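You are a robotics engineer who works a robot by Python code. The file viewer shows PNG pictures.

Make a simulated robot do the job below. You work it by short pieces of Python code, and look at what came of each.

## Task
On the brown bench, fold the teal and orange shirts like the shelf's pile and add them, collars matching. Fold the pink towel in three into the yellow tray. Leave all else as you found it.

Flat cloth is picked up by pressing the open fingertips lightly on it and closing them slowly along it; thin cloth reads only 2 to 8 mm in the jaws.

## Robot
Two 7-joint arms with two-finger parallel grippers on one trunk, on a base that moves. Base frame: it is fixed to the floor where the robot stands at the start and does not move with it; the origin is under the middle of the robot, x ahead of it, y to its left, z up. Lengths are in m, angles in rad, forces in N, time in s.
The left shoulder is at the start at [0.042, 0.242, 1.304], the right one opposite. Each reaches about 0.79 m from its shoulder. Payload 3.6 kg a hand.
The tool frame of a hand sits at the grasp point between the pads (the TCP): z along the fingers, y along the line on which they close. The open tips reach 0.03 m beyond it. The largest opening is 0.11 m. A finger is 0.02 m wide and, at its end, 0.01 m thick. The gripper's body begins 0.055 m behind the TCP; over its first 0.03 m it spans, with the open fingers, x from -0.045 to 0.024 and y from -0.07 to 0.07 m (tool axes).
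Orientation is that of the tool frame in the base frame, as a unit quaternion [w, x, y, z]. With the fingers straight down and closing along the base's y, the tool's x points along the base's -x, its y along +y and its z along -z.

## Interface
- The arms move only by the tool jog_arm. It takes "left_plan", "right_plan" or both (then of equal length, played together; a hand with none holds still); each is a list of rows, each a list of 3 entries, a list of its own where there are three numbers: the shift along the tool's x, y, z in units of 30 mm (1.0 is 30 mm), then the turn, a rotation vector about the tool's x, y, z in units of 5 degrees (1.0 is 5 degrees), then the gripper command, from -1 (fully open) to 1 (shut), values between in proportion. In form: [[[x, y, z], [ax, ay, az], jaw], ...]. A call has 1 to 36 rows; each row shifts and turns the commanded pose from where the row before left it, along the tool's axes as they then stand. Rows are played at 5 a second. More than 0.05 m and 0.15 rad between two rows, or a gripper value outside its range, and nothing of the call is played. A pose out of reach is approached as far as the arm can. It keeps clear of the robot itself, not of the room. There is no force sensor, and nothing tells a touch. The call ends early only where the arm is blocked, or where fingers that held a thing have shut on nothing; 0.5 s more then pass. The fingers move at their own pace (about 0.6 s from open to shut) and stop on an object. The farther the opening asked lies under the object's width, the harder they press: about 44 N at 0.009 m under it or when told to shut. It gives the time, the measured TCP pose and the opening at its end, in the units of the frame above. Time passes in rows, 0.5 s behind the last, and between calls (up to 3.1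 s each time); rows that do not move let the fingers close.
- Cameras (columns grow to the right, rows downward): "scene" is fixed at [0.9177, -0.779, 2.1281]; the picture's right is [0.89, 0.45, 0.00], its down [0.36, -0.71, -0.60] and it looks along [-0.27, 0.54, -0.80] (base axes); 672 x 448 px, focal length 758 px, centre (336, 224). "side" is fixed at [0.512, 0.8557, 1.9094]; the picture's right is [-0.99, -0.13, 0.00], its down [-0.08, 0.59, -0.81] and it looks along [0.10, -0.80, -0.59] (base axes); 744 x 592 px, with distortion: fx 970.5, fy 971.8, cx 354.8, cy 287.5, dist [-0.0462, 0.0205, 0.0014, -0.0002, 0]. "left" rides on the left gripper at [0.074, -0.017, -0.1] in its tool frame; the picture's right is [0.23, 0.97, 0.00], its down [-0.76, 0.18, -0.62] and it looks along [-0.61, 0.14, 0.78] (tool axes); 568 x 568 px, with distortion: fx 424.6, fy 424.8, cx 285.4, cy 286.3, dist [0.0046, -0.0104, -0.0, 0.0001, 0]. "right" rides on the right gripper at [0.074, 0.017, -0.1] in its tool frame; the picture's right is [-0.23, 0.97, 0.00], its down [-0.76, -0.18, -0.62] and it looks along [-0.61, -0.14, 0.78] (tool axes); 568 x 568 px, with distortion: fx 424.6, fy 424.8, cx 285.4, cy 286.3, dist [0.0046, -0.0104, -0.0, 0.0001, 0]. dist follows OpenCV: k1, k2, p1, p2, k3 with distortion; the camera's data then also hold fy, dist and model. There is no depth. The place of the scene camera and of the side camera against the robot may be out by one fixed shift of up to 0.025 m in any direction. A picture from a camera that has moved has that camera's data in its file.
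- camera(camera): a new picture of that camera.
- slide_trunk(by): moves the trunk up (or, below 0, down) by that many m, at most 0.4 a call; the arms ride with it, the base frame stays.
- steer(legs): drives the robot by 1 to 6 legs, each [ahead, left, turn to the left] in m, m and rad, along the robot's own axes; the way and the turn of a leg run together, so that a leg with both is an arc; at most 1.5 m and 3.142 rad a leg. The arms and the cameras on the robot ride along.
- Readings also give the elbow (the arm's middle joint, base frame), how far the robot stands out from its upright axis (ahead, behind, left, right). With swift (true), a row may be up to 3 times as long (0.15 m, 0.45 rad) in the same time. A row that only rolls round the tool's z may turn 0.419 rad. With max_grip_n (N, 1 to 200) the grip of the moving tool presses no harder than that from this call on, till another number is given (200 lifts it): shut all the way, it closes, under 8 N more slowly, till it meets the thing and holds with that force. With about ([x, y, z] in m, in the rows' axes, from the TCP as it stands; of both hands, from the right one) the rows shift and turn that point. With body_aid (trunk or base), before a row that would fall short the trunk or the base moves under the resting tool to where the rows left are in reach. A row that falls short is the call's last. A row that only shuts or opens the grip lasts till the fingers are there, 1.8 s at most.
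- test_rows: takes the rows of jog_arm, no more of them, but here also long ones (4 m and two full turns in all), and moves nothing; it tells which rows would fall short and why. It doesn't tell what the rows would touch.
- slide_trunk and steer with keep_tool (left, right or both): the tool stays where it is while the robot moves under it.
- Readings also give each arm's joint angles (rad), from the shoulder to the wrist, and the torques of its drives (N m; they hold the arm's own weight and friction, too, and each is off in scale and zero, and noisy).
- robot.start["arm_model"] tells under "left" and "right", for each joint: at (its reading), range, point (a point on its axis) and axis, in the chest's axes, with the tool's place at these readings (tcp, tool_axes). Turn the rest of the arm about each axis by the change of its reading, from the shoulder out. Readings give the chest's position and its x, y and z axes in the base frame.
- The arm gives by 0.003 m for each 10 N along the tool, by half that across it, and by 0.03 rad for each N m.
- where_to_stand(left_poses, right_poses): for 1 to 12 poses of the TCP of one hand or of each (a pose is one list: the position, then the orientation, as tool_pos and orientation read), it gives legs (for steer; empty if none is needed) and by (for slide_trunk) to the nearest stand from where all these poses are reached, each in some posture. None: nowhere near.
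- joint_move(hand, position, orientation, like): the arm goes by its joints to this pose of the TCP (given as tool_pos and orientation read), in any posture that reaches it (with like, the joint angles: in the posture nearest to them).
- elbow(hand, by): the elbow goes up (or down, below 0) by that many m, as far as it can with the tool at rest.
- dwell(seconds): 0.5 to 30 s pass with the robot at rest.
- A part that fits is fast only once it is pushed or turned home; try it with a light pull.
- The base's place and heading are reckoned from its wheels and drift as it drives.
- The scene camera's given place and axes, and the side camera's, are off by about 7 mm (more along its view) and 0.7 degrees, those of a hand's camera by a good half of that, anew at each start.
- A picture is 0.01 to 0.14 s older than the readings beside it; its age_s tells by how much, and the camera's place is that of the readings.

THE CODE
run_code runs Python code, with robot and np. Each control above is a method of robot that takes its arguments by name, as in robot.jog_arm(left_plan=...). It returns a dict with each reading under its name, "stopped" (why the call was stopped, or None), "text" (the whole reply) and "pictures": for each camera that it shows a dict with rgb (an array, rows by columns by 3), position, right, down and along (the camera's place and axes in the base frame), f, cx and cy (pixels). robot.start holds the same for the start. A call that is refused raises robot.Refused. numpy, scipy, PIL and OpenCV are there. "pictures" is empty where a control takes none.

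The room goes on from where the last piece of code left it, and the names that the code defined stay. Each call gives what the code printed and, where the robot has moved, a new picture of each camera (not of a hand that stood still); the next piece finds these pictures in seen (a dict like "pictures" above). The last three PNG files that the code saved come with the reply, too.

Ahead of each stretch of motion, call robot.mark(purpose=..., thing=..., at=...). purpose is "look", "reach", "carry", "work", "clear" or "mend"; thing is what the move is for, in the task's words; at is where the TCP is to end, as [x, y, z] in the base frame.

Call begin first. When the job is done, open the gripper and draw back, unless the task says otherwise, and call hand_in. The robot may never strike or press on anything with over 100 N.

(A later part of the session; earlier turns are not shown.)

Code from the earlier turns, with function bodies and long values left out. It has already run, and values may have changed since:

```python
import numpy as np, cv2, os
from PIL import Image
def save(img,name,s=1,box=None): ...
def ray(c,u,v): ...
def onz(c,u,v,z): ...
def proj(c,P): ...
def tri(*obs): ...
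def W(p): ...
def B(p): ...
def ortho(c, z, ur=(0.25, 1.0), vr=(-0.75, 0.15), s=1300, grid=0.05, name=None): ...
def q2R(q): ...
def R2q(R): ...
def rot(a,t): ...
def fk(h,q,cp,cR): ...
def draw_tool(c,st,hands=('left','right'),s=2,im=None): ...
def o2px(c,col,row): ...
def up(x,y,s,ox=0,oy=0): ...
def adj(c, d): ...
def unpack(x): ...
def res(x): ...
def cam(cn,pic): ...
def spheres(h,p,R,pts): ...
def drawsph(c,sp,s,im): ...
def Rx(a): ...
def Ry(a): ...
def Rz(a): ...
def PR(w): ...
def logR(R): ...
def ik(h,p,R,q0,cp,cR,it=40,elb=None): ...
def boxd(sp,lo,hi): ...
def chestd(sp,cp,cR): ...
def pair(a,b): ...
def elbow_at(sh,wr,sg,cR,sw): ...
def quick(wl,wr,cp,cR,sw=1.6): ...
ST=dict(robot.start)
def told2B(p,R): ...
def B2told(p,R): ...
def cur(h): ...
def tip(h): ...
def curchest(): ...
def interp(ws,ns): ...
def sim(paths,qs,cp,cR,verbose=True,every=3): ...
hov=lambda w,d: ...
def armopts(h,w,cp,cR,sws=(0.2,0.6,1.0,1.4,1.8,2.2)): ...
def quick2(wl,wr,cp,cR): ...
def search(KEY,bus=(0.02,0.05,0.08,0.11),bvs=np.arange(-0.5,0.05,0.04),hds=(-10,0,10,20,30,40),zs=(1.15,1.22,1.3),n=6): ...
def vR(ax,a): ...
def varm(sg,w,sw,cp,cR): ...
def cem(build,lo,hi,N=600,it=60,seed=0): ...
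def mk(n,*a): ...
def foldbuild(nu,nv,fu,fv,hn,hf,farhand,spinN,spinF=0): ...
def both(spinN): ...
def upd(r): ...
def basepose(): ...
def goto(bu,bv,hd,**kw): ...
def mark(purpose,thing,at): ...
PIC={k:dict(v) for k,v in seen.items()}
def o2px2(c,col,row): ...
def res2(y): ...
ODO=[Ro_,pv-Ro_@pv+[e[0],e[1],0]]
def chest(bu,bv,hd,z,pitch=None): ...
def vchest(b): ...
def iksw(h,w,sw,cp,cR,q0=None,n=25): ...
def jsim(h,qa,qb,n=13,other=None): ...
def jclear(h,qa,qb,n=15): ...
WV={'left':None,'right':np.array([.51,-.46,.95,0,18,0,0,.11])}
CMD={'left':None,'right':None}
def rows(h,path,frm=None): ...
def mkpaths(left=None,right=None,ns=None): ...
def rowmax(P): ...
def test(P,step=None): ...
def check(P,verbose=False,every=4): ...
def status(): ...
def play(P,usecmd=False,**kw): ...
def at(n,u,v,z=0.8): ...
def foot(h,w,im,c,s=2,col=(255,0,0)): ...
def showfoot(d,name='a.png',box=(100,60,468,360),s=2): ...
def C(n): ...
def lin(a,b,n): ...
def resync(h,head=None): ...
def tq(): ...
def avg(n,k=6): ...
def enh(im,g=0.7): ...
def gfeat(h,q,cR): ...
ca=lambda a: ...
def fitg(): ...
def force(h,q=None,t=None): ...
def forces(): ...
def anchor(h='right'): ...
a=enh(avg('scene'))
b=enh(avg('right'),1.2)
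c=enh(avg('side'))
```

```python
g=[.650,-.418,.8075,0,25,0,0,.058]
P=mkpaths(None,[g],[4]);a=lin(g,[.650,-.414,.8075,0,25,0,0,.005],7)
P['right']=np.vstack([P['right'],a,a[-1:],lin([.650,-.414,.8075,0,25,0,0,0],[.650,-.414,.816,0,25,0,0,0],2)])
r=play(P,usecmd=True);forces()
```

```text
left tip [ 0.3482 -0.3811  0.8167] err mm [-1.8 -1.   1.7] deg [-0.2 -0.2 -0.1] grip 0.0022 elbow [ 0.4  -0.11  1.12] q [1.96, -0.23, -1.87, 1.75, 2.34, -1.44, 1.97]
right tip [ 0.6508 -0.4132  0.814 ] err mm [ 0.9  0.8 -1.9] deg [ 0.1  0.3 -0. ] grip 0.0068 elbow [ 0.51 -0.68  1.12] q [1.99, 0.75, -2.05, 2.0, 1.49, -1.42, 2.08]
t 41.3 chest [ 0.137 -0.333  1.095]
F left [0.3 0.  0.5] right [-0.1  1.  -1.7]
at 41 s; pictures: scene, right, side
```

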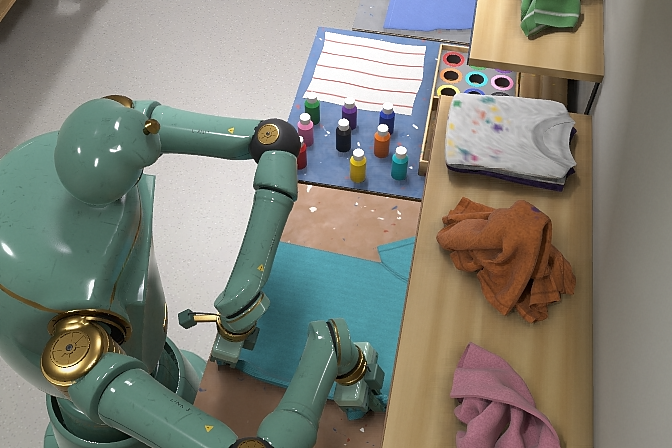

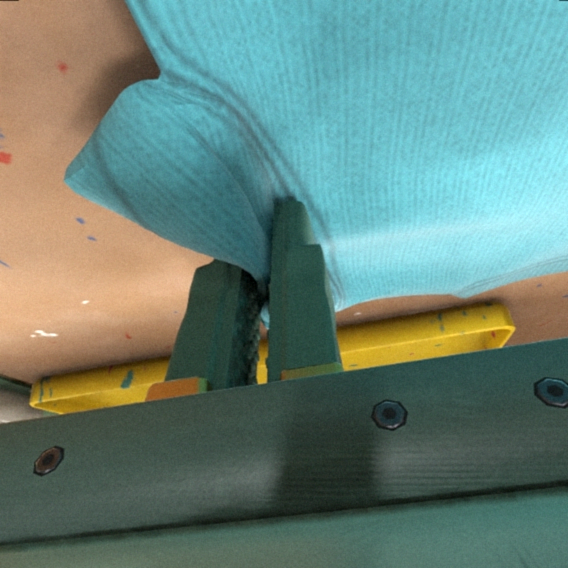

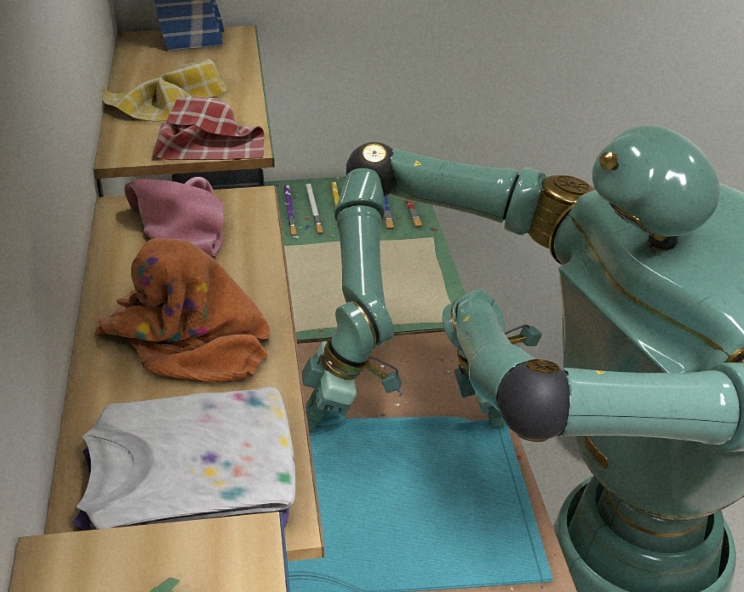

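```python
for z in(0.83,0.845,0.86,0.88):
    w=WV['right'].copy();w[0]=0.654;w[1]=-0.410;w[2]=z
    r=play(mkpaths(None,[w],[3]),usecmd=True);f=force('right');print(z,f,anchor())
    if r['stopped'] or np.linalg.norm(f)>12: break
```

```text
left tip [ 0.3482 -0.3813  0.8167] err mm [-1.9 -1.2  1.7] deg [-0.2 -0.2 -0.1] grip 0.0022 elbow [ 0.4  -0.11  1.12] q [1.96, -0.23, -1.87, 1.75, 2.34, -1.44, 1.97]
right tip [ 0.655  -0.4092  0.8293] err mm [ 0.9  0.7 -0.7] deg [ 0.3 -0.1 -0.1] grip 0.0032 elbow [ 0.51 -0.68  1.13] q [2.02, 0.74, -2.03, 1.99, 1.52, -1.44, 2.06]
t 42.5 chest [ 0.136 -0.333  1.095]
0.83 [-0.7 -0.1 -1. ] None
left tip [ 0.3492 -0.3811  0.8167] err mm [-0.9 -1.   1.7] deg [-0.2 -0.2 -0.1] grip 0.0022 elbow [ 0.4  -0.11  1.12] q [1.96, -0.23, -1.86, 1.75, 2.35, -1.44, 1.97]
right tip [ 0.6556 -0.41    0.8397] err mm [ 1.9 -0.1 -5.2] deg [0.1 0.7 0.1] grip 0.0032 elbow [ 0.51 -0.68  1.14] q [2.05, 0.75, -2.02, 1.99, 1.58, -1.45, 2.05]
t 43.7 chest [ 0.138 -0.333  1.095]
0.845 [ -1.    1.7 -15.5] [ 0.653 -0.406  0.8  ]
at 44 s; pictures: scene, right, side
```

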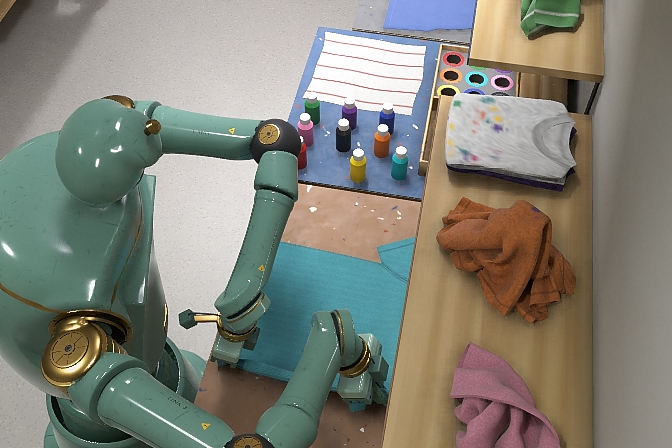

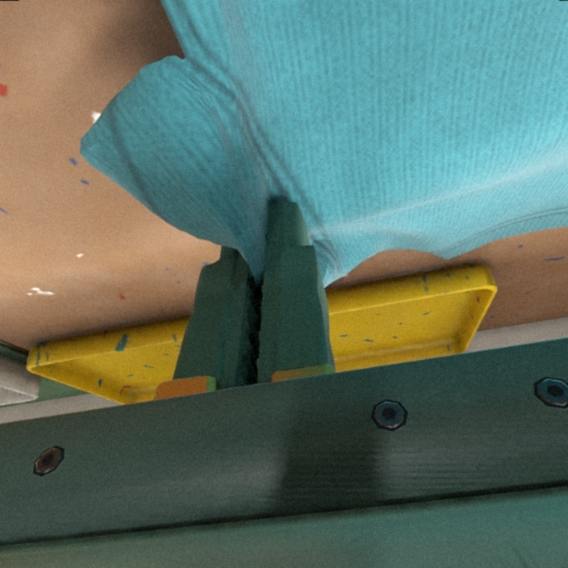

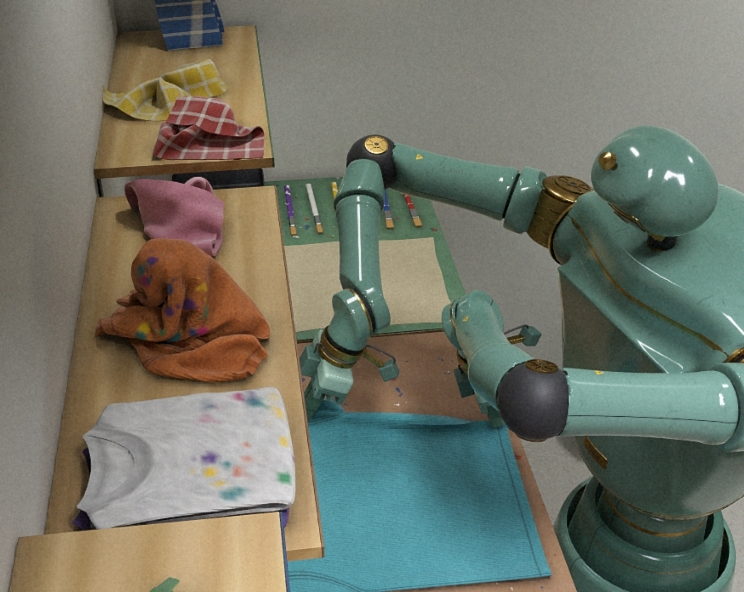

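```python
prev=15
for z in(0.860,0.870,0.880,0.888,0.896,0.904):
    w=WV['right'].copy();w[2]=z
    P=mkpaths(None,[w],[3]);r=upd(robot.jog_arm(right_plan=rows('right',P['right'],CMD['right'])));WV['right']=w;CMD['right']=B2told(*PR(w))
    f=force('right');print(z,tip('right').round(4),ST['right_grip_width'],f,anchor())
    n=np.linalg.norm(f)
    if r['stopped'] or n>56 or n<prev-5: break
    prev=n
```

```text
0.86 [ 0.6575 -0.4102  0.8531] 0.0029 [  2.    2.1 -22.3] [ 0.662 -0.405  0.8  ]
0.87 [ 0.6577 -0.4102  0.8576] 0.0029 [  2.6   2.  -32.9] [ 0.662 -0.407  0.8  ]
0.88 [ 0.6573 -0.4109  0.8645] 0.0029 [  1.4   2.2 -37.7] [ 0.66  -0.407  0.8  ]
0.888 [ 0.6574 -0.4103  0.8706] 0.0025 [  3.4   3.1 -43.6] [ 0.663 -0.405  0.8  ]
0.896 [ 0.6563 -0.411   0.886 ] 0.0025 [  3.9   2.3 -50.8] [ 0.663 -0.407  0.8  ]
STOPPED: stopped in row 3 (right hand): the arm was blocked; the commanded pose is now the measured one
0.904 [ 0.6547 -0.4119  0.8905] 0.0025 [  5.2   3.1 -41.6] [ 0.666 -0.405  0.8  ]
at 51 s; pictures: scene, right, side
```

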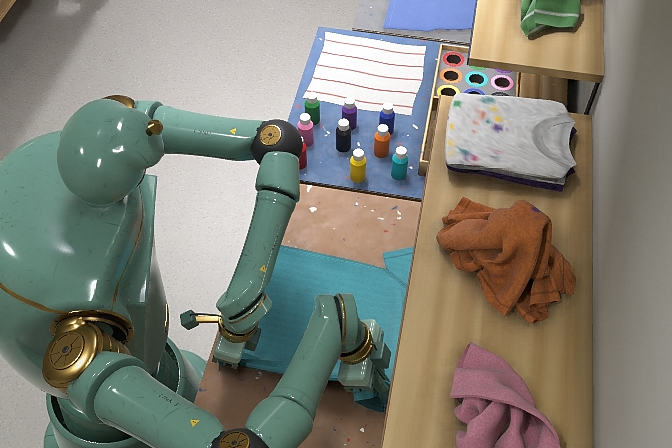

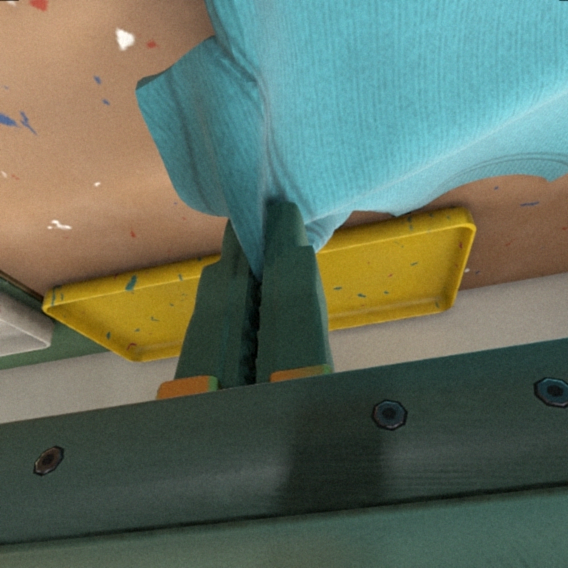

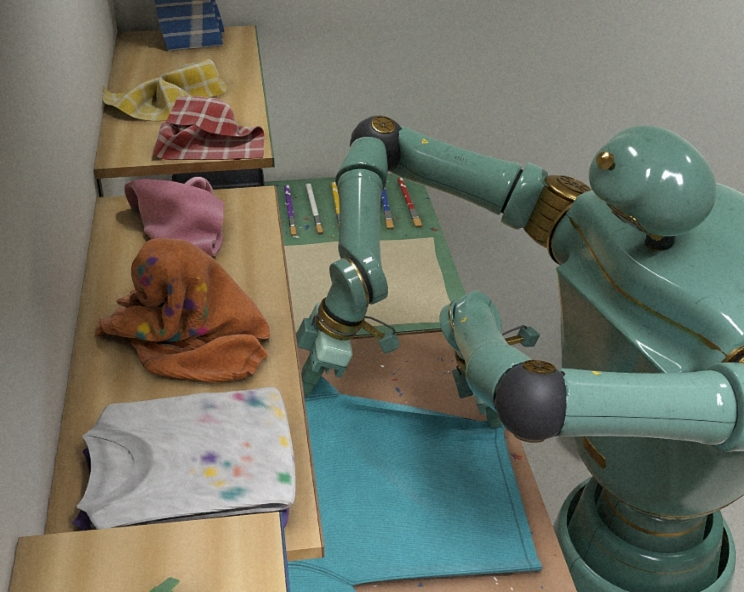

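```python
resync('right');resync('left')
w=WV['right'].copy();w[2]-=0.026
wl=WV['left'].copy();wl[2]=0.84;wl[1]=-0.40;wl[0]=0.348
mark('mend','teal shirt',[.64,-.68,.89])
P=mkpaths([wl],[w],[5]);check(P)
r=play(P);forces();print(anchor())
```

```text
close: {('left', 'chest'): (-0.002, 4), 'pair': (0.055, 0)}
left tip [ 0.3466 -0.3992  0.8398] err mm [-1.5  0.7 -0.2] deg [ 0.1 -0.1 -0. ] grip 0.0022 elbow [ 0.4  -0.12  1.14] q [2.0, -0.27, -1.82, 1.71, 2.42, -1.47, 1.99]
right tip [ 0.653  -0.4107  0.8783] err mm [-2.1  1.1 13.6] deg [ 0.1 -0.9  0.1] grip 0.0025 elbow [ 0.5  -0.68  1.16] q [2.14, 0.76, -2.01, 2.01, 1.7, -1.5, 2.02]
t 52.0 chest [ 0.137 -0.333  1.096]
F left [ 2.   0.8 -2. ] right [  2.4   0.8 -11.3]
[ 0.67  -0.405  0.8  ]
at 52 s; pictures: scene, right, left, side
```

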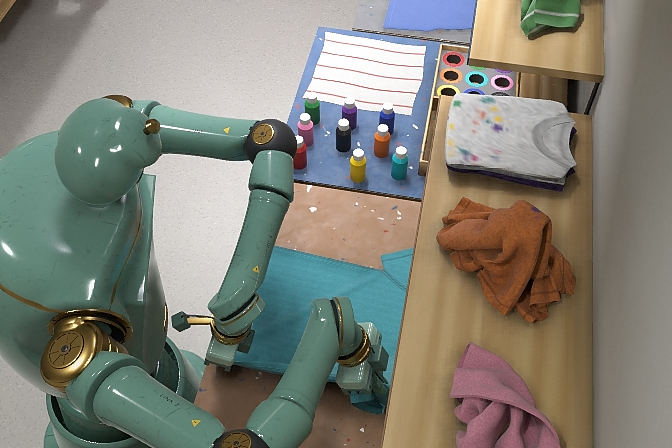

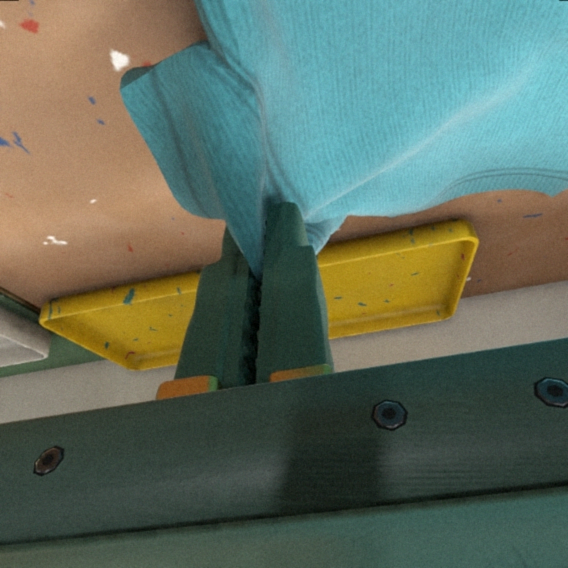

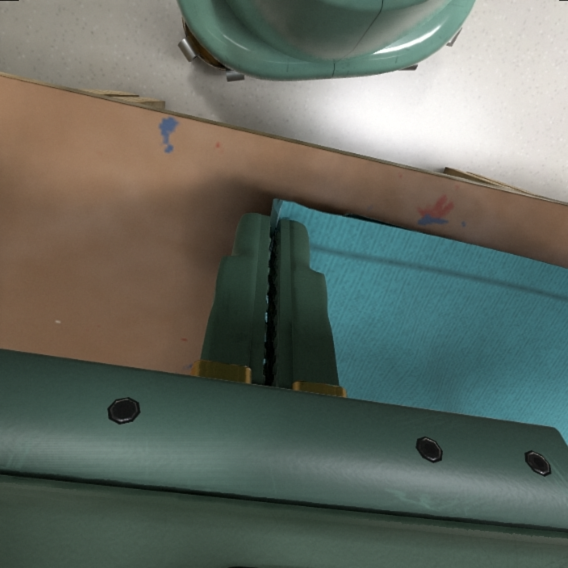

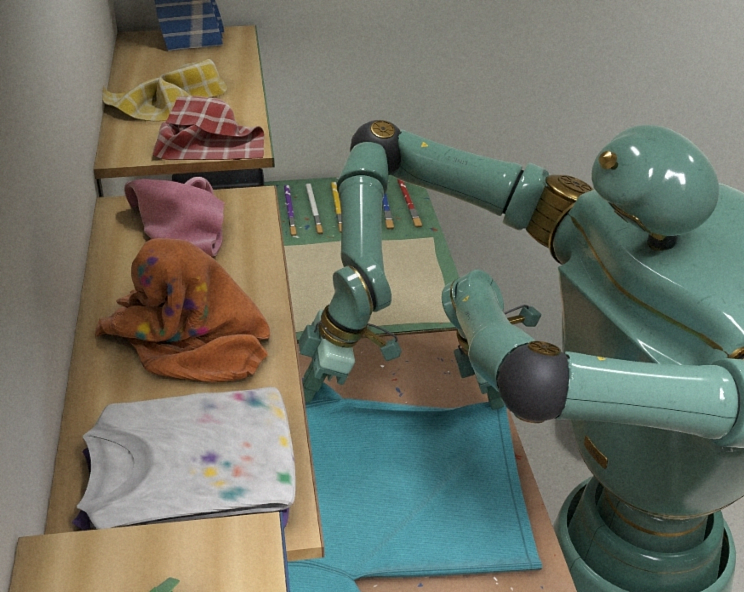

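```python
def carrybase(du,dv,dh=0):
    u,v,h=basepose();old=(u,v,h)
    r=goto(u+du,v+dv,h+dh);u2,v2,h2=basepose()
    for hd in WV:
        w=WV[hd].copy();w[:3]=np.array([u2,v2,0])+Rz(h2-h)@(w[:3]-[u,v,0]);w[6]+=h2-h;WV[hd]=w;CMD[hd]=None
    return r
r=carrybase(-0.003,-0.09);status();forces();print(anchor())
```

```text
base [ 0.048 -0.447 16.324]
left tip [ 0.3464 -0.4804  0.8348] err mm [-0.4  7.6 -5.2] deg [ 1.6 -0.5 -0.6] grip 0.0022 elbow [ 0.39 -0.22  1.14] q [2.01, -0.28, -1.84, 1.71, 2.42, -1.48, 2.0]
right tip [ 0.6494 -0.494   0.8712] err mm [-3.8  4.2  6.7] deg [1.  0.1 0. ] grip 0.0029 elbow [ 0.5  -0.77  1.15] q [2.12, 0.76, -2.01, 2.0, 1.69, -1.47, 2.01]
t 53.5 chest [ 0.136 -0.42   1.095]
F left [  4.3  16.3 -20.3] right [  2.1  19.1 -23.7]
[ 0.656 -0.436  0.8  ]
at 54 s; pictures: scene, right, left, side
```

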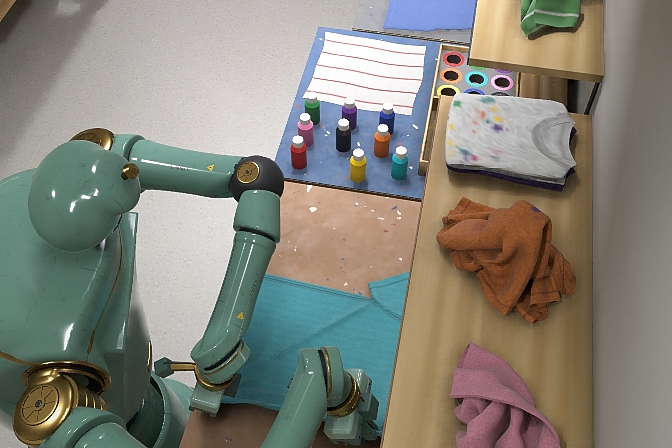

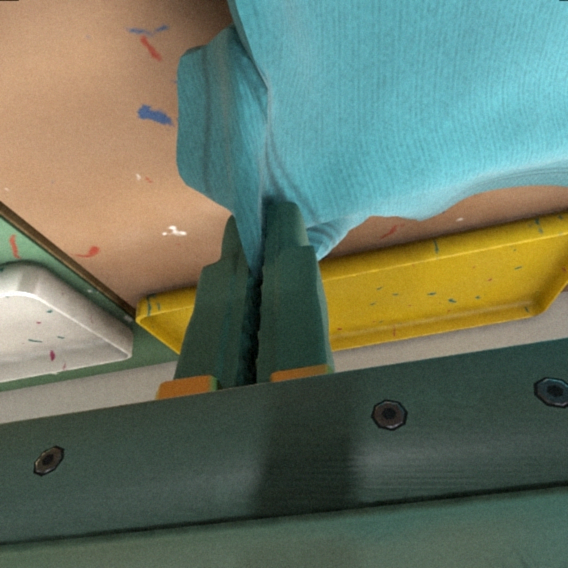

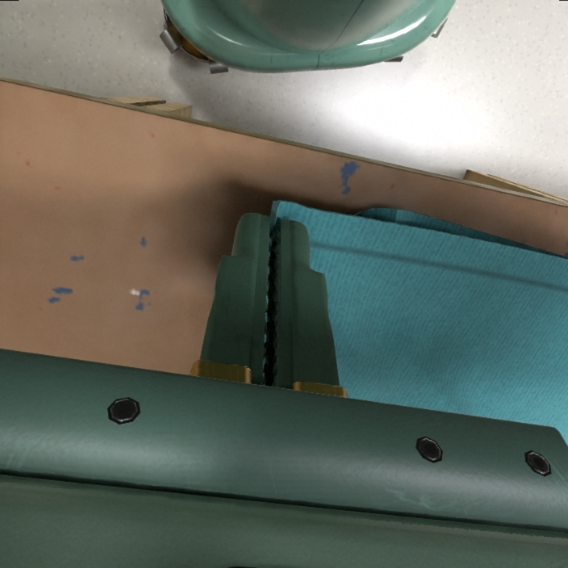

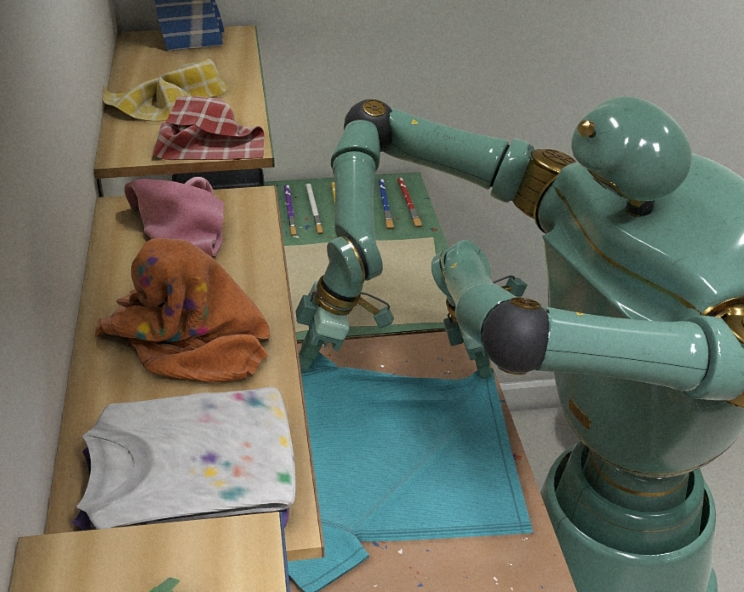

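```python
r=carrybase(-0.003,-0.16,-0.4);status();forces();print(anchor('left'),anchor())
```

```text
base [ 0.046 -0.613 15.121]
left tip [ 0.3444 -0.639   0.8295] err mm [ -0.1  20.6 -10.5] deg [ 3.5 -0.6 -0. ] grip 0.0022 elbow [ 0.39 -0.38  1.14] q [2.01, -0.28, -1.86, 1.7, 2.43, -1.5, 2.0]
right tip [ 0.6424 -0.6577  0.8739] err mm [-7.9 18.6  9.5] deg [2.  0.8 1.2] grip 0.0029 elbow [ 0.49 -0.94  1.16] q [2.13, 0.76, -2.0, 2.01, 1.7, -1.46, 2.0]
t 56.3 chest [ 0.134 -0.585  1.096]
F left [  1.4  16.4 -15.6] right [ -0.7  18.2 -25.9]
[ 0.347 -0.607  0.8  ] [ 0.64  -0.605  0.8  ]
at 56 s; pictures: scene, right, left, side
```

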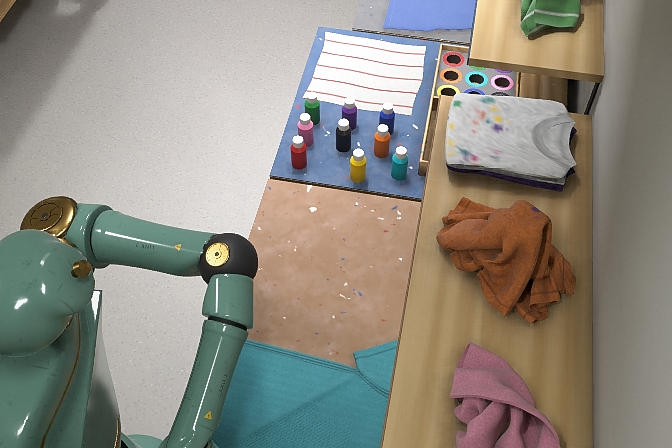

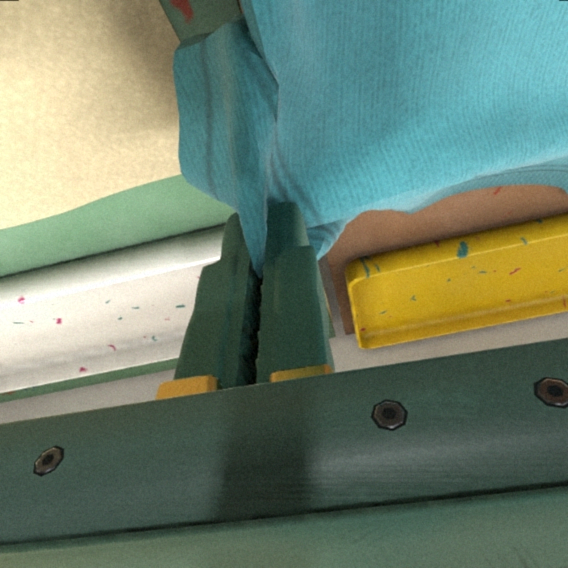

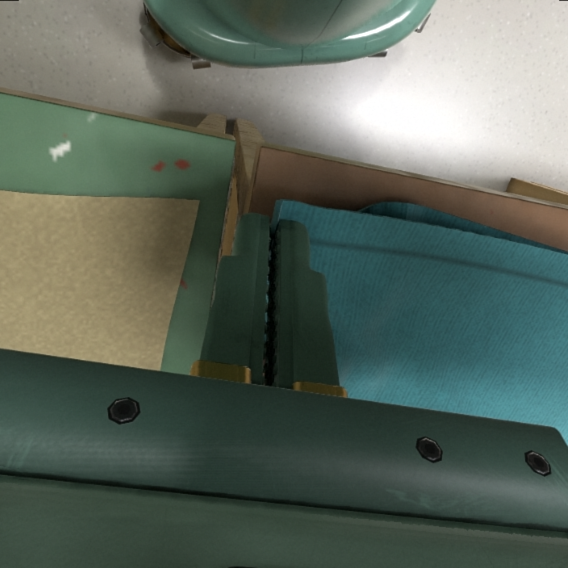

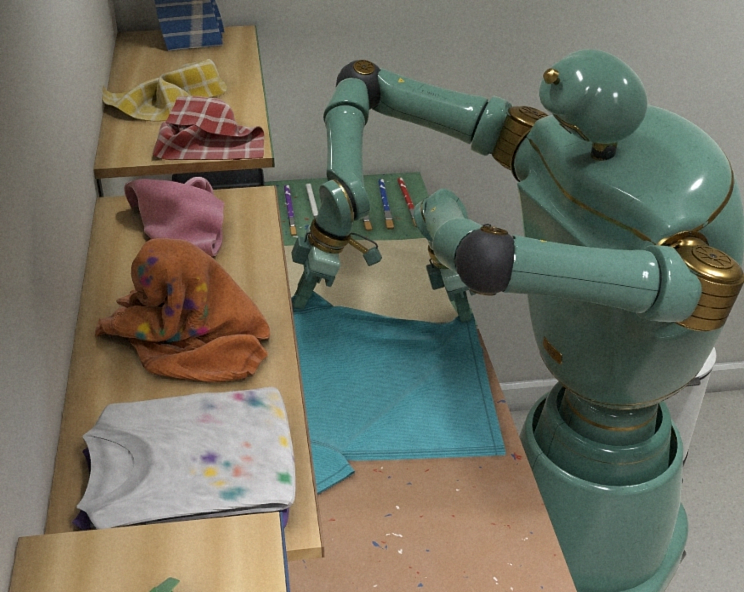

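```python
r=carrybase(0,-0.052,0);status();forces();print(anchor('left'),anchor())
```

```text
base [ 0.045 -0.664 15.636]
left tip [ 0.3433 -0.6871  0.8254] err mm [ -0.2  20.7 -14.6] deg [ 5.1 -0.8 -0.8] grip 0.0022 elbow [ 0.39 -0.44  1.14] q [2.02, -0.29, -1.88, 1.7, 2.43, -1.51, 2.0]
right tip [ 0.6383 -0.7129  0.8855] err mm [-11.    9.8  21.1] deg [2.2 0.9 0.6] grip 0.0025 elbow [ 0.49 -1.    1.16] q [2.15, 0.77, -1.99, 2.02, 1.74, -1.48, 2.0]
t 58.0 chest [ 0.132 -0.639  1.096]
F left [  1.6  13.2 -12.6] right [-1.5 -0.4 -0.7]
[ 0.347 -0.66   0.8  ] None
at 58 s; pictures: scene, right, left, side
```

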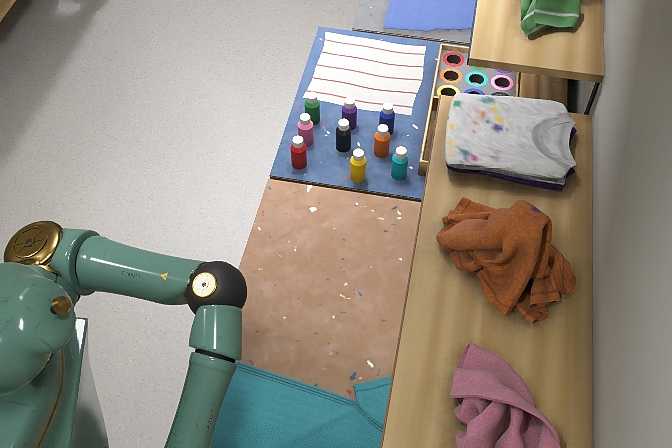

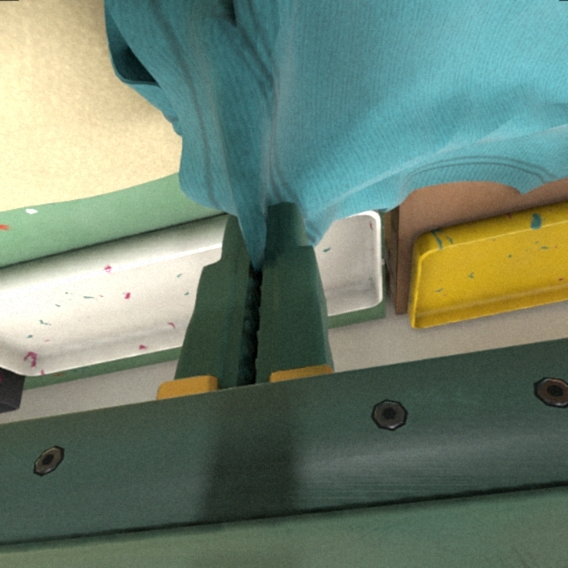

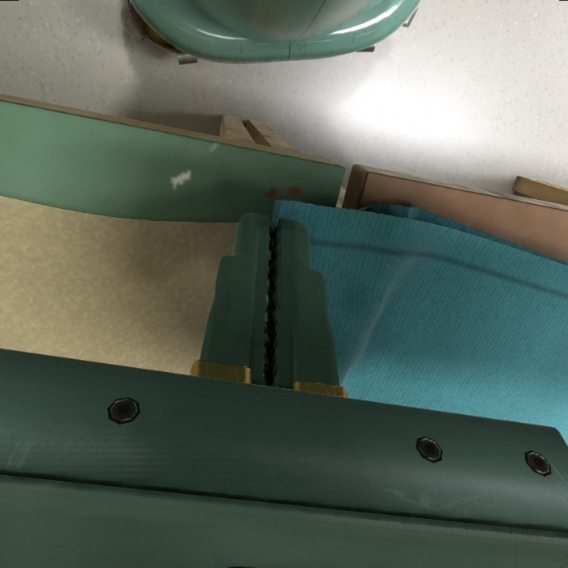

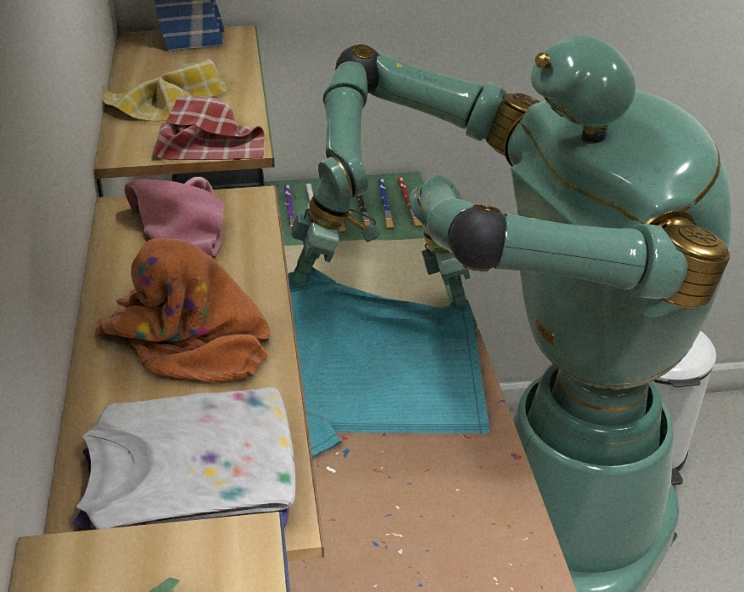

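```python
for n,p in dict(brown_cover_corner=(368,170),brown_board_corner=(353,165),green_corner=(346,165),green_edge=(337,203),brown_edge=(360,205)).items(): print(n,at('left',*p,0.797))
b=enh(avg('left'),0.7);save(b,'b.png',4,(200,130,480,400))
c=C('left');print(proj(c,W([0.347,-0.66,0.8])))
```

```text
brown_cover_corner [ 0.3156 -0.647   0.797 ]
brown_board_corner [ 0.3148 -0.654   0.797 ]
green_corner [ 0.3153 -0.6569  0.797 ]
green_edge [ 0.3315 -0.6567  0.797 ]
brown_edge [ 0.3306 -0.6463  0.797 ]
[[322.79235083 238.13929579]]
at 58 s; pictures: b.png
```

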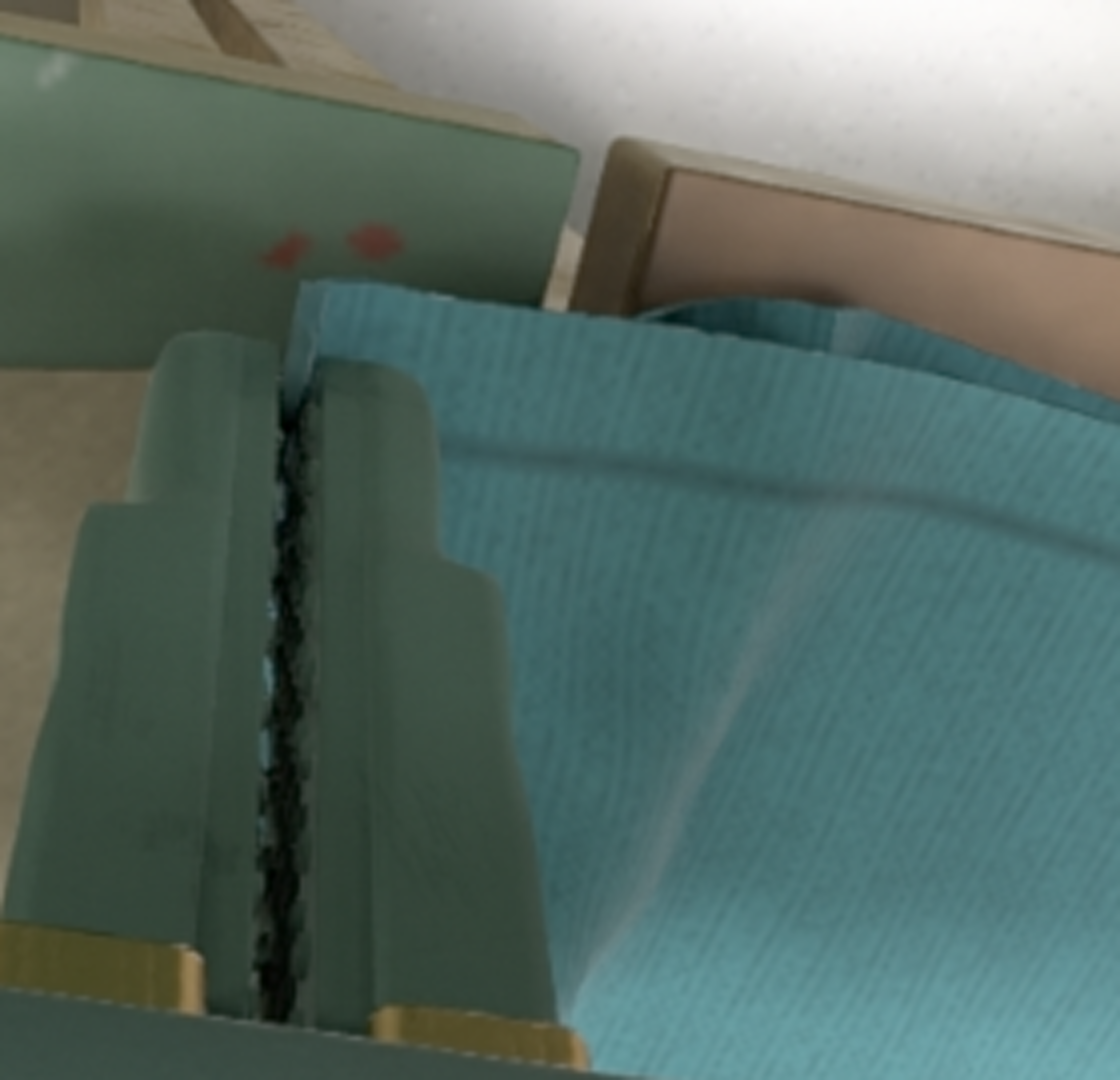

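```python
resync('left');resync('right');print(WV)
wl=WV['left'].copy();wl[1]+=0.042;wl[2]+=0.016;wl[5]=0;wl[0]+=0.002
r=play(mkpaths([wl],None,[6]));forces();print(anchor('left'))
```

```text
{'left': array([  0.34326865,  -0.687061  ,   0.82544542,  -0.95723993, -14.28026578,   5.17358881,  -0.2864789 ,   0.        ]), 'right': array([ 0.63834192, -0.71288652,  0.88545549,  0.66329143, 22.23830276,  2.38335111, -0.2864789 ,  0.        ])}
left tip [ 0.3461 -0.6441  0.8412] err mm [ 0.8  0.9 -0.2] deg [ 0.2 -0.1  0. ] grip 0.0022 elbow [ 0.39 -0.37  1.15] q [2.02, -0.08, -1.85, 1.89, 2.37, -1.45, 1.95]
right tip [ 0.6362 -0.714   0.8967] err mm [-2.2 -1.2 11.2] deg [ 0.1 -0.1  0.1] grip 0.0025 elbow [ 0.49 -1.    1.17] q [2.17, 0.77, -1.98, 2.02, 1.77, -1.49, 2.0]
t 60.5 chest [ 0.131 -0.641  1.096]
F left [ 0.5  0.1 -0. ] right [-0.8  0.1 -1.3]
None
at 60 s; pictures: scene, right, left, side
```

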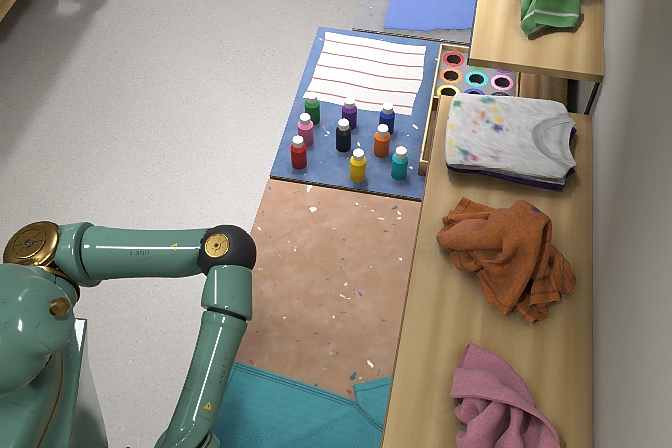

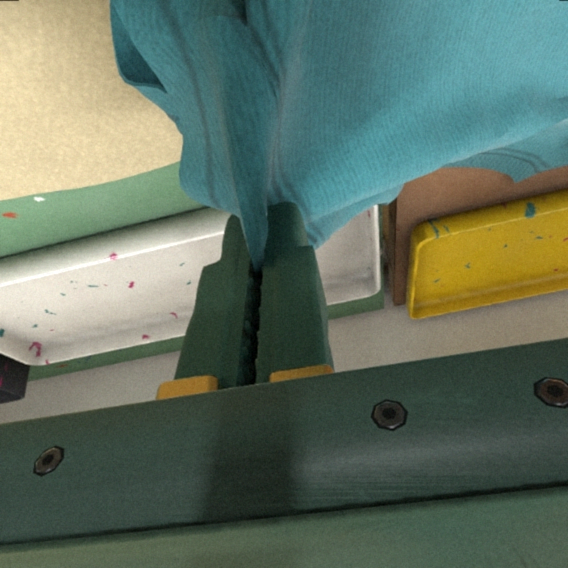

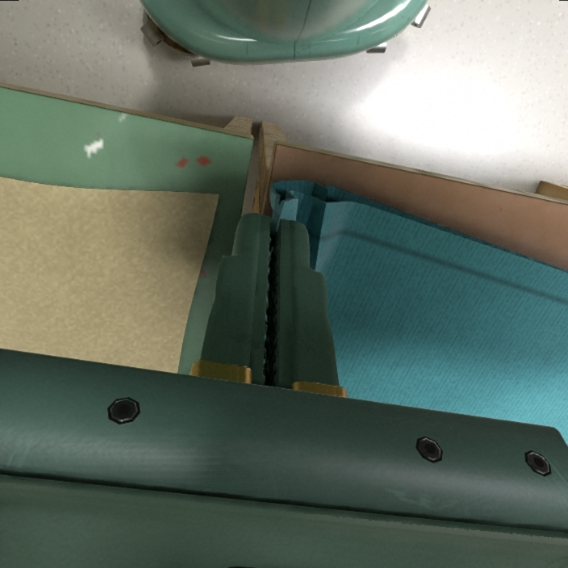

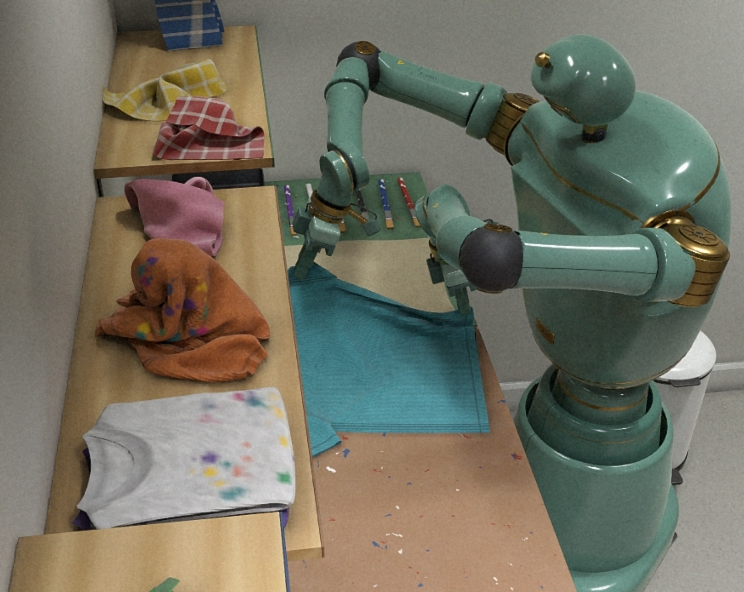

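```python
PIC['side']=seen['side'];PIC['scene']=seen['scene']
a=ortho(C('side'),0.8,ur=(0.28,0.72),vr=(-0.8,-0.25),s=1400);b=ortho(C('scene'),0.8,ur=(0.28,0.72),vr=(-0.6,-0.25),s=1400)
Image.fromarray(np.hstack([a,b])).save('a.png')
def told_state():
    d={}
    for h in('left','right'):
        d[h+'_tool_pos']=ODO[0]@np.array(ST[h+'_tool_pos'])+ODO[1];d[h+'_orientation']=R2q(ODO[0]@q2R(ST[h+'_orientation']));d[h+'_grip_width']=ST[h+'_grip_width']
    return d
b=draw_tool(C('side'),told_state(),s=5);Image.fromarray(b[1150:1750,1400:2500]).save('b.png')
ortho(C('right'),0.8,ur=(0.55,0.95),vr=(-0.85,-0.4),s=1800,name='c.png');
```

```text
at 60 s; pictures: a.png, b.png, c.png
```

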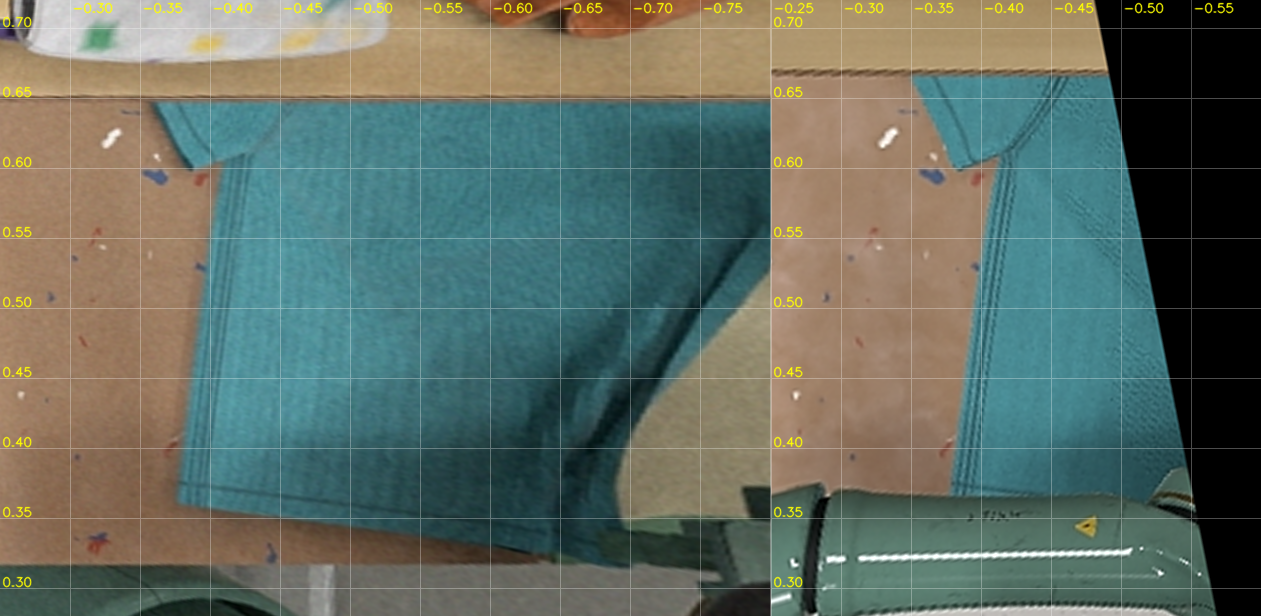

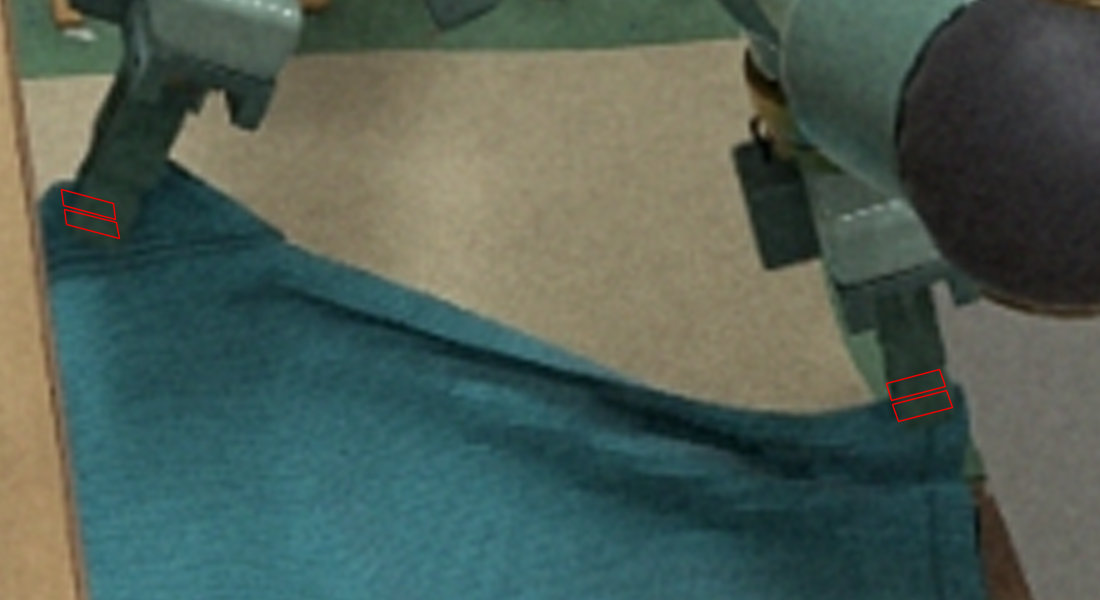

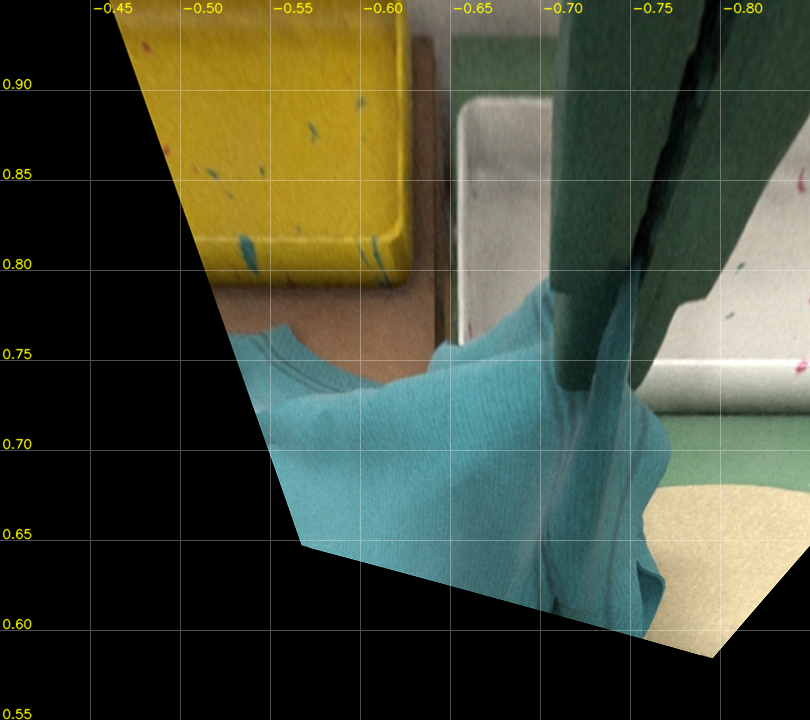

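```python
resync('left');resync('right')
mark('mend','teal shirt',[.625,-.72,.85])
L_=[[.344,-.672,.835,0,-15,0,0,0],[.342,-.688,.812,0,-15,0,0,0]]
Rr=[[.636,-.748,.868,0,24,-12,0,0],[.636,-.728,.822,0,24,-22,0,0]]
P=mkpaths(L_,Rr,[5,5]);check(P);r=play(P);forces()
```

```text
close: {('left', 'chest'): (0.002, 5), 'pair': (0.047, 9)}
left tip [ 0.3425 -0.6852  0.8126] err mm [0.4 2.5 0.6] deg [ 0.6 -0.1  0. ] grip 0.0022 elbow [ 0.4  -0.42  1.13] q [1.96, -0.23, -1.89, 1.75, 2.35, -1.42, 1.98]
right tip [ 0.6359 -0.725   0.8219] err mm [ 0.   3.  -0.1] deg [ 0.1  0.1 -0.2] grip 0.0025 elbow [ 0.52 -0.9   1.15] q [2.08, 0.45, -2.17, 1.86, 1.8, -1.73, 2.17]
t 62.8 chest [ 0.131 -0.64   1.096]
F left [ 0.3  8.5 -0.6] right [-0.7 -0.5  0.3]
at 63 s; pictures: scene, right, left, side
```

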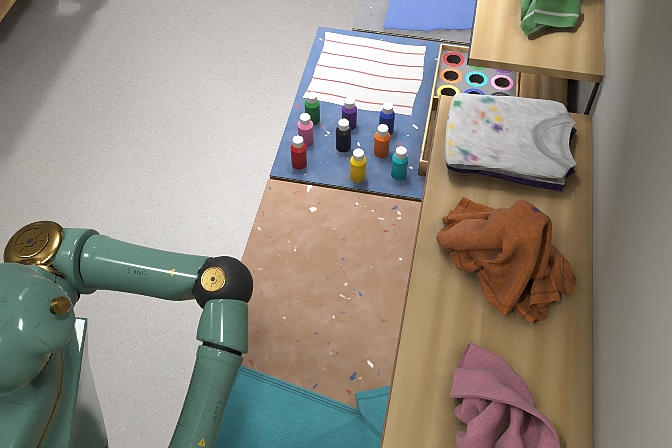

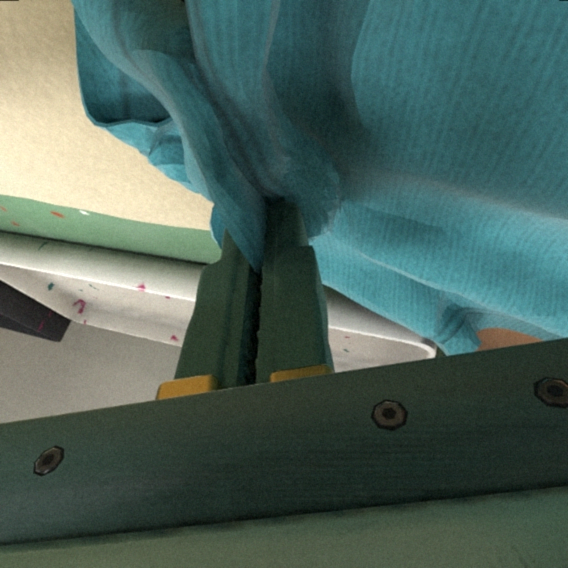

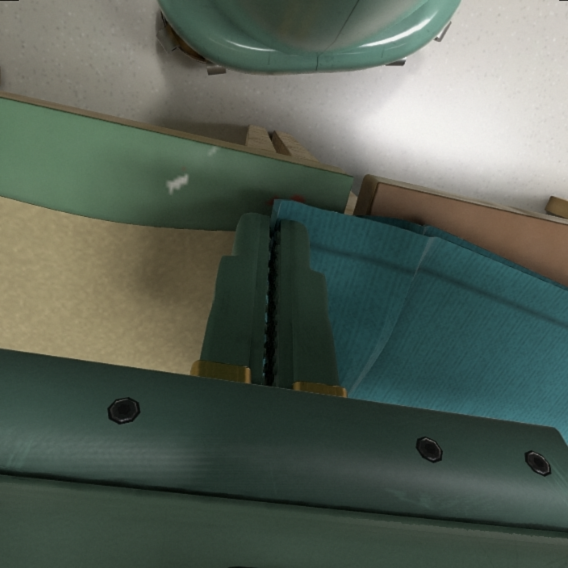

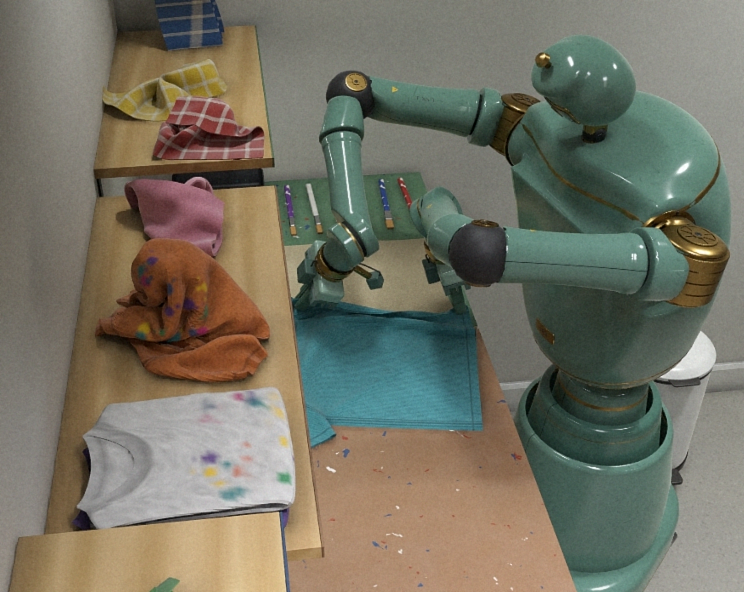

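```python
P=mkpaths([[.342,-.716,.836,0,-15,0,0,0]],None,[6]);check(P);r=play(P,usecmd=True);forces();print(anchor('left'))
```

```text
close: {('left', 'chest'): (0.004, 5), 'pair': (0.041, 5)}
STOPPED: stopped in row 6 (left hand): the arm was blocked; the commanded pose is now the measured one
time: 64.5
left_tool_pos: [0.5246, -0.5876, 0.8499]
left_orientation: [-0.127, -0.125, 0.984, 0.025]
left_grip_width: 0.0022
left_joint angles: [2.011, -0.309, -1.887, 1.677, 2.428, -1.492, 1.997]
left_joint torques: [15.44, 0.37, 14.93, -1.2, 1.12, 2.47, -0.29]
left_elbow: [0.4989, -0.3331, 1.139]
right_tool_pos: [0.7887, -0.5363, 0.8586]
right_orientation: [0.225, -0.159, 0.948, -0.159]
right_grip_width: 0.0025
right_joint angles: [2.105, 0.447, -2.169, 1.876, 1.826, -1.744, 2.176]
right_joint torques: [14.57, -0.72, 5.44, -1.62, -0.31, -0.39, 0.04]
right_elbow: [0.736, -0.7459, 1.1601]
left joints allow a turn about the tool's z of: [5.76, -1.222]
trunk travel left (down, up): [-0.209, 0.554]
robot x, y, heading: [0.2186, -0.6338, 0.524]
stands out: [0.57, 0.31, 0.31, 0.42]
chest position: [0.2964, -0.5875, 1.096]
chest axes: [[0.8411, 0.4836, -0.2422], [-0.4988, 0.8667, -0.0015], [0.2092, 0.1221, 0.9702]]
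stopped in row 6 (left hand): the arm was blocked; the commanded pose is now the measured one
left tip [ 0.3453 -0.6942  0.8209] err mm [  2.8  19.4 -15.1] deg [ 4.6 -0.9 -0.6] grip 0.0022 elbow [ 0.39 -0.44  1.14] q [2.01, -0.31, -1.89, 1.68, 2.43, -1.49, 2.0]
right tip [ 0.6333 -0.7234  0.8332] err mm [-2.7  4.6 11.2] deg [ 0.1  0.1 -0.2] grip 0.0025 elbow [ 0.52 -0.9   1.16] q [2.1, 0.45, -2.17, 1.88, 1.83, -1.74, 2.18]
t 64.5 chest [ 0.132 -0.639  1.096]
F left [  1.8  13.7 -12.3] right [-0.6  1.  -0. ]
[ 0.348 -0.67   0.8  ]
at 65 s; pictures: scene, right, left, side
```

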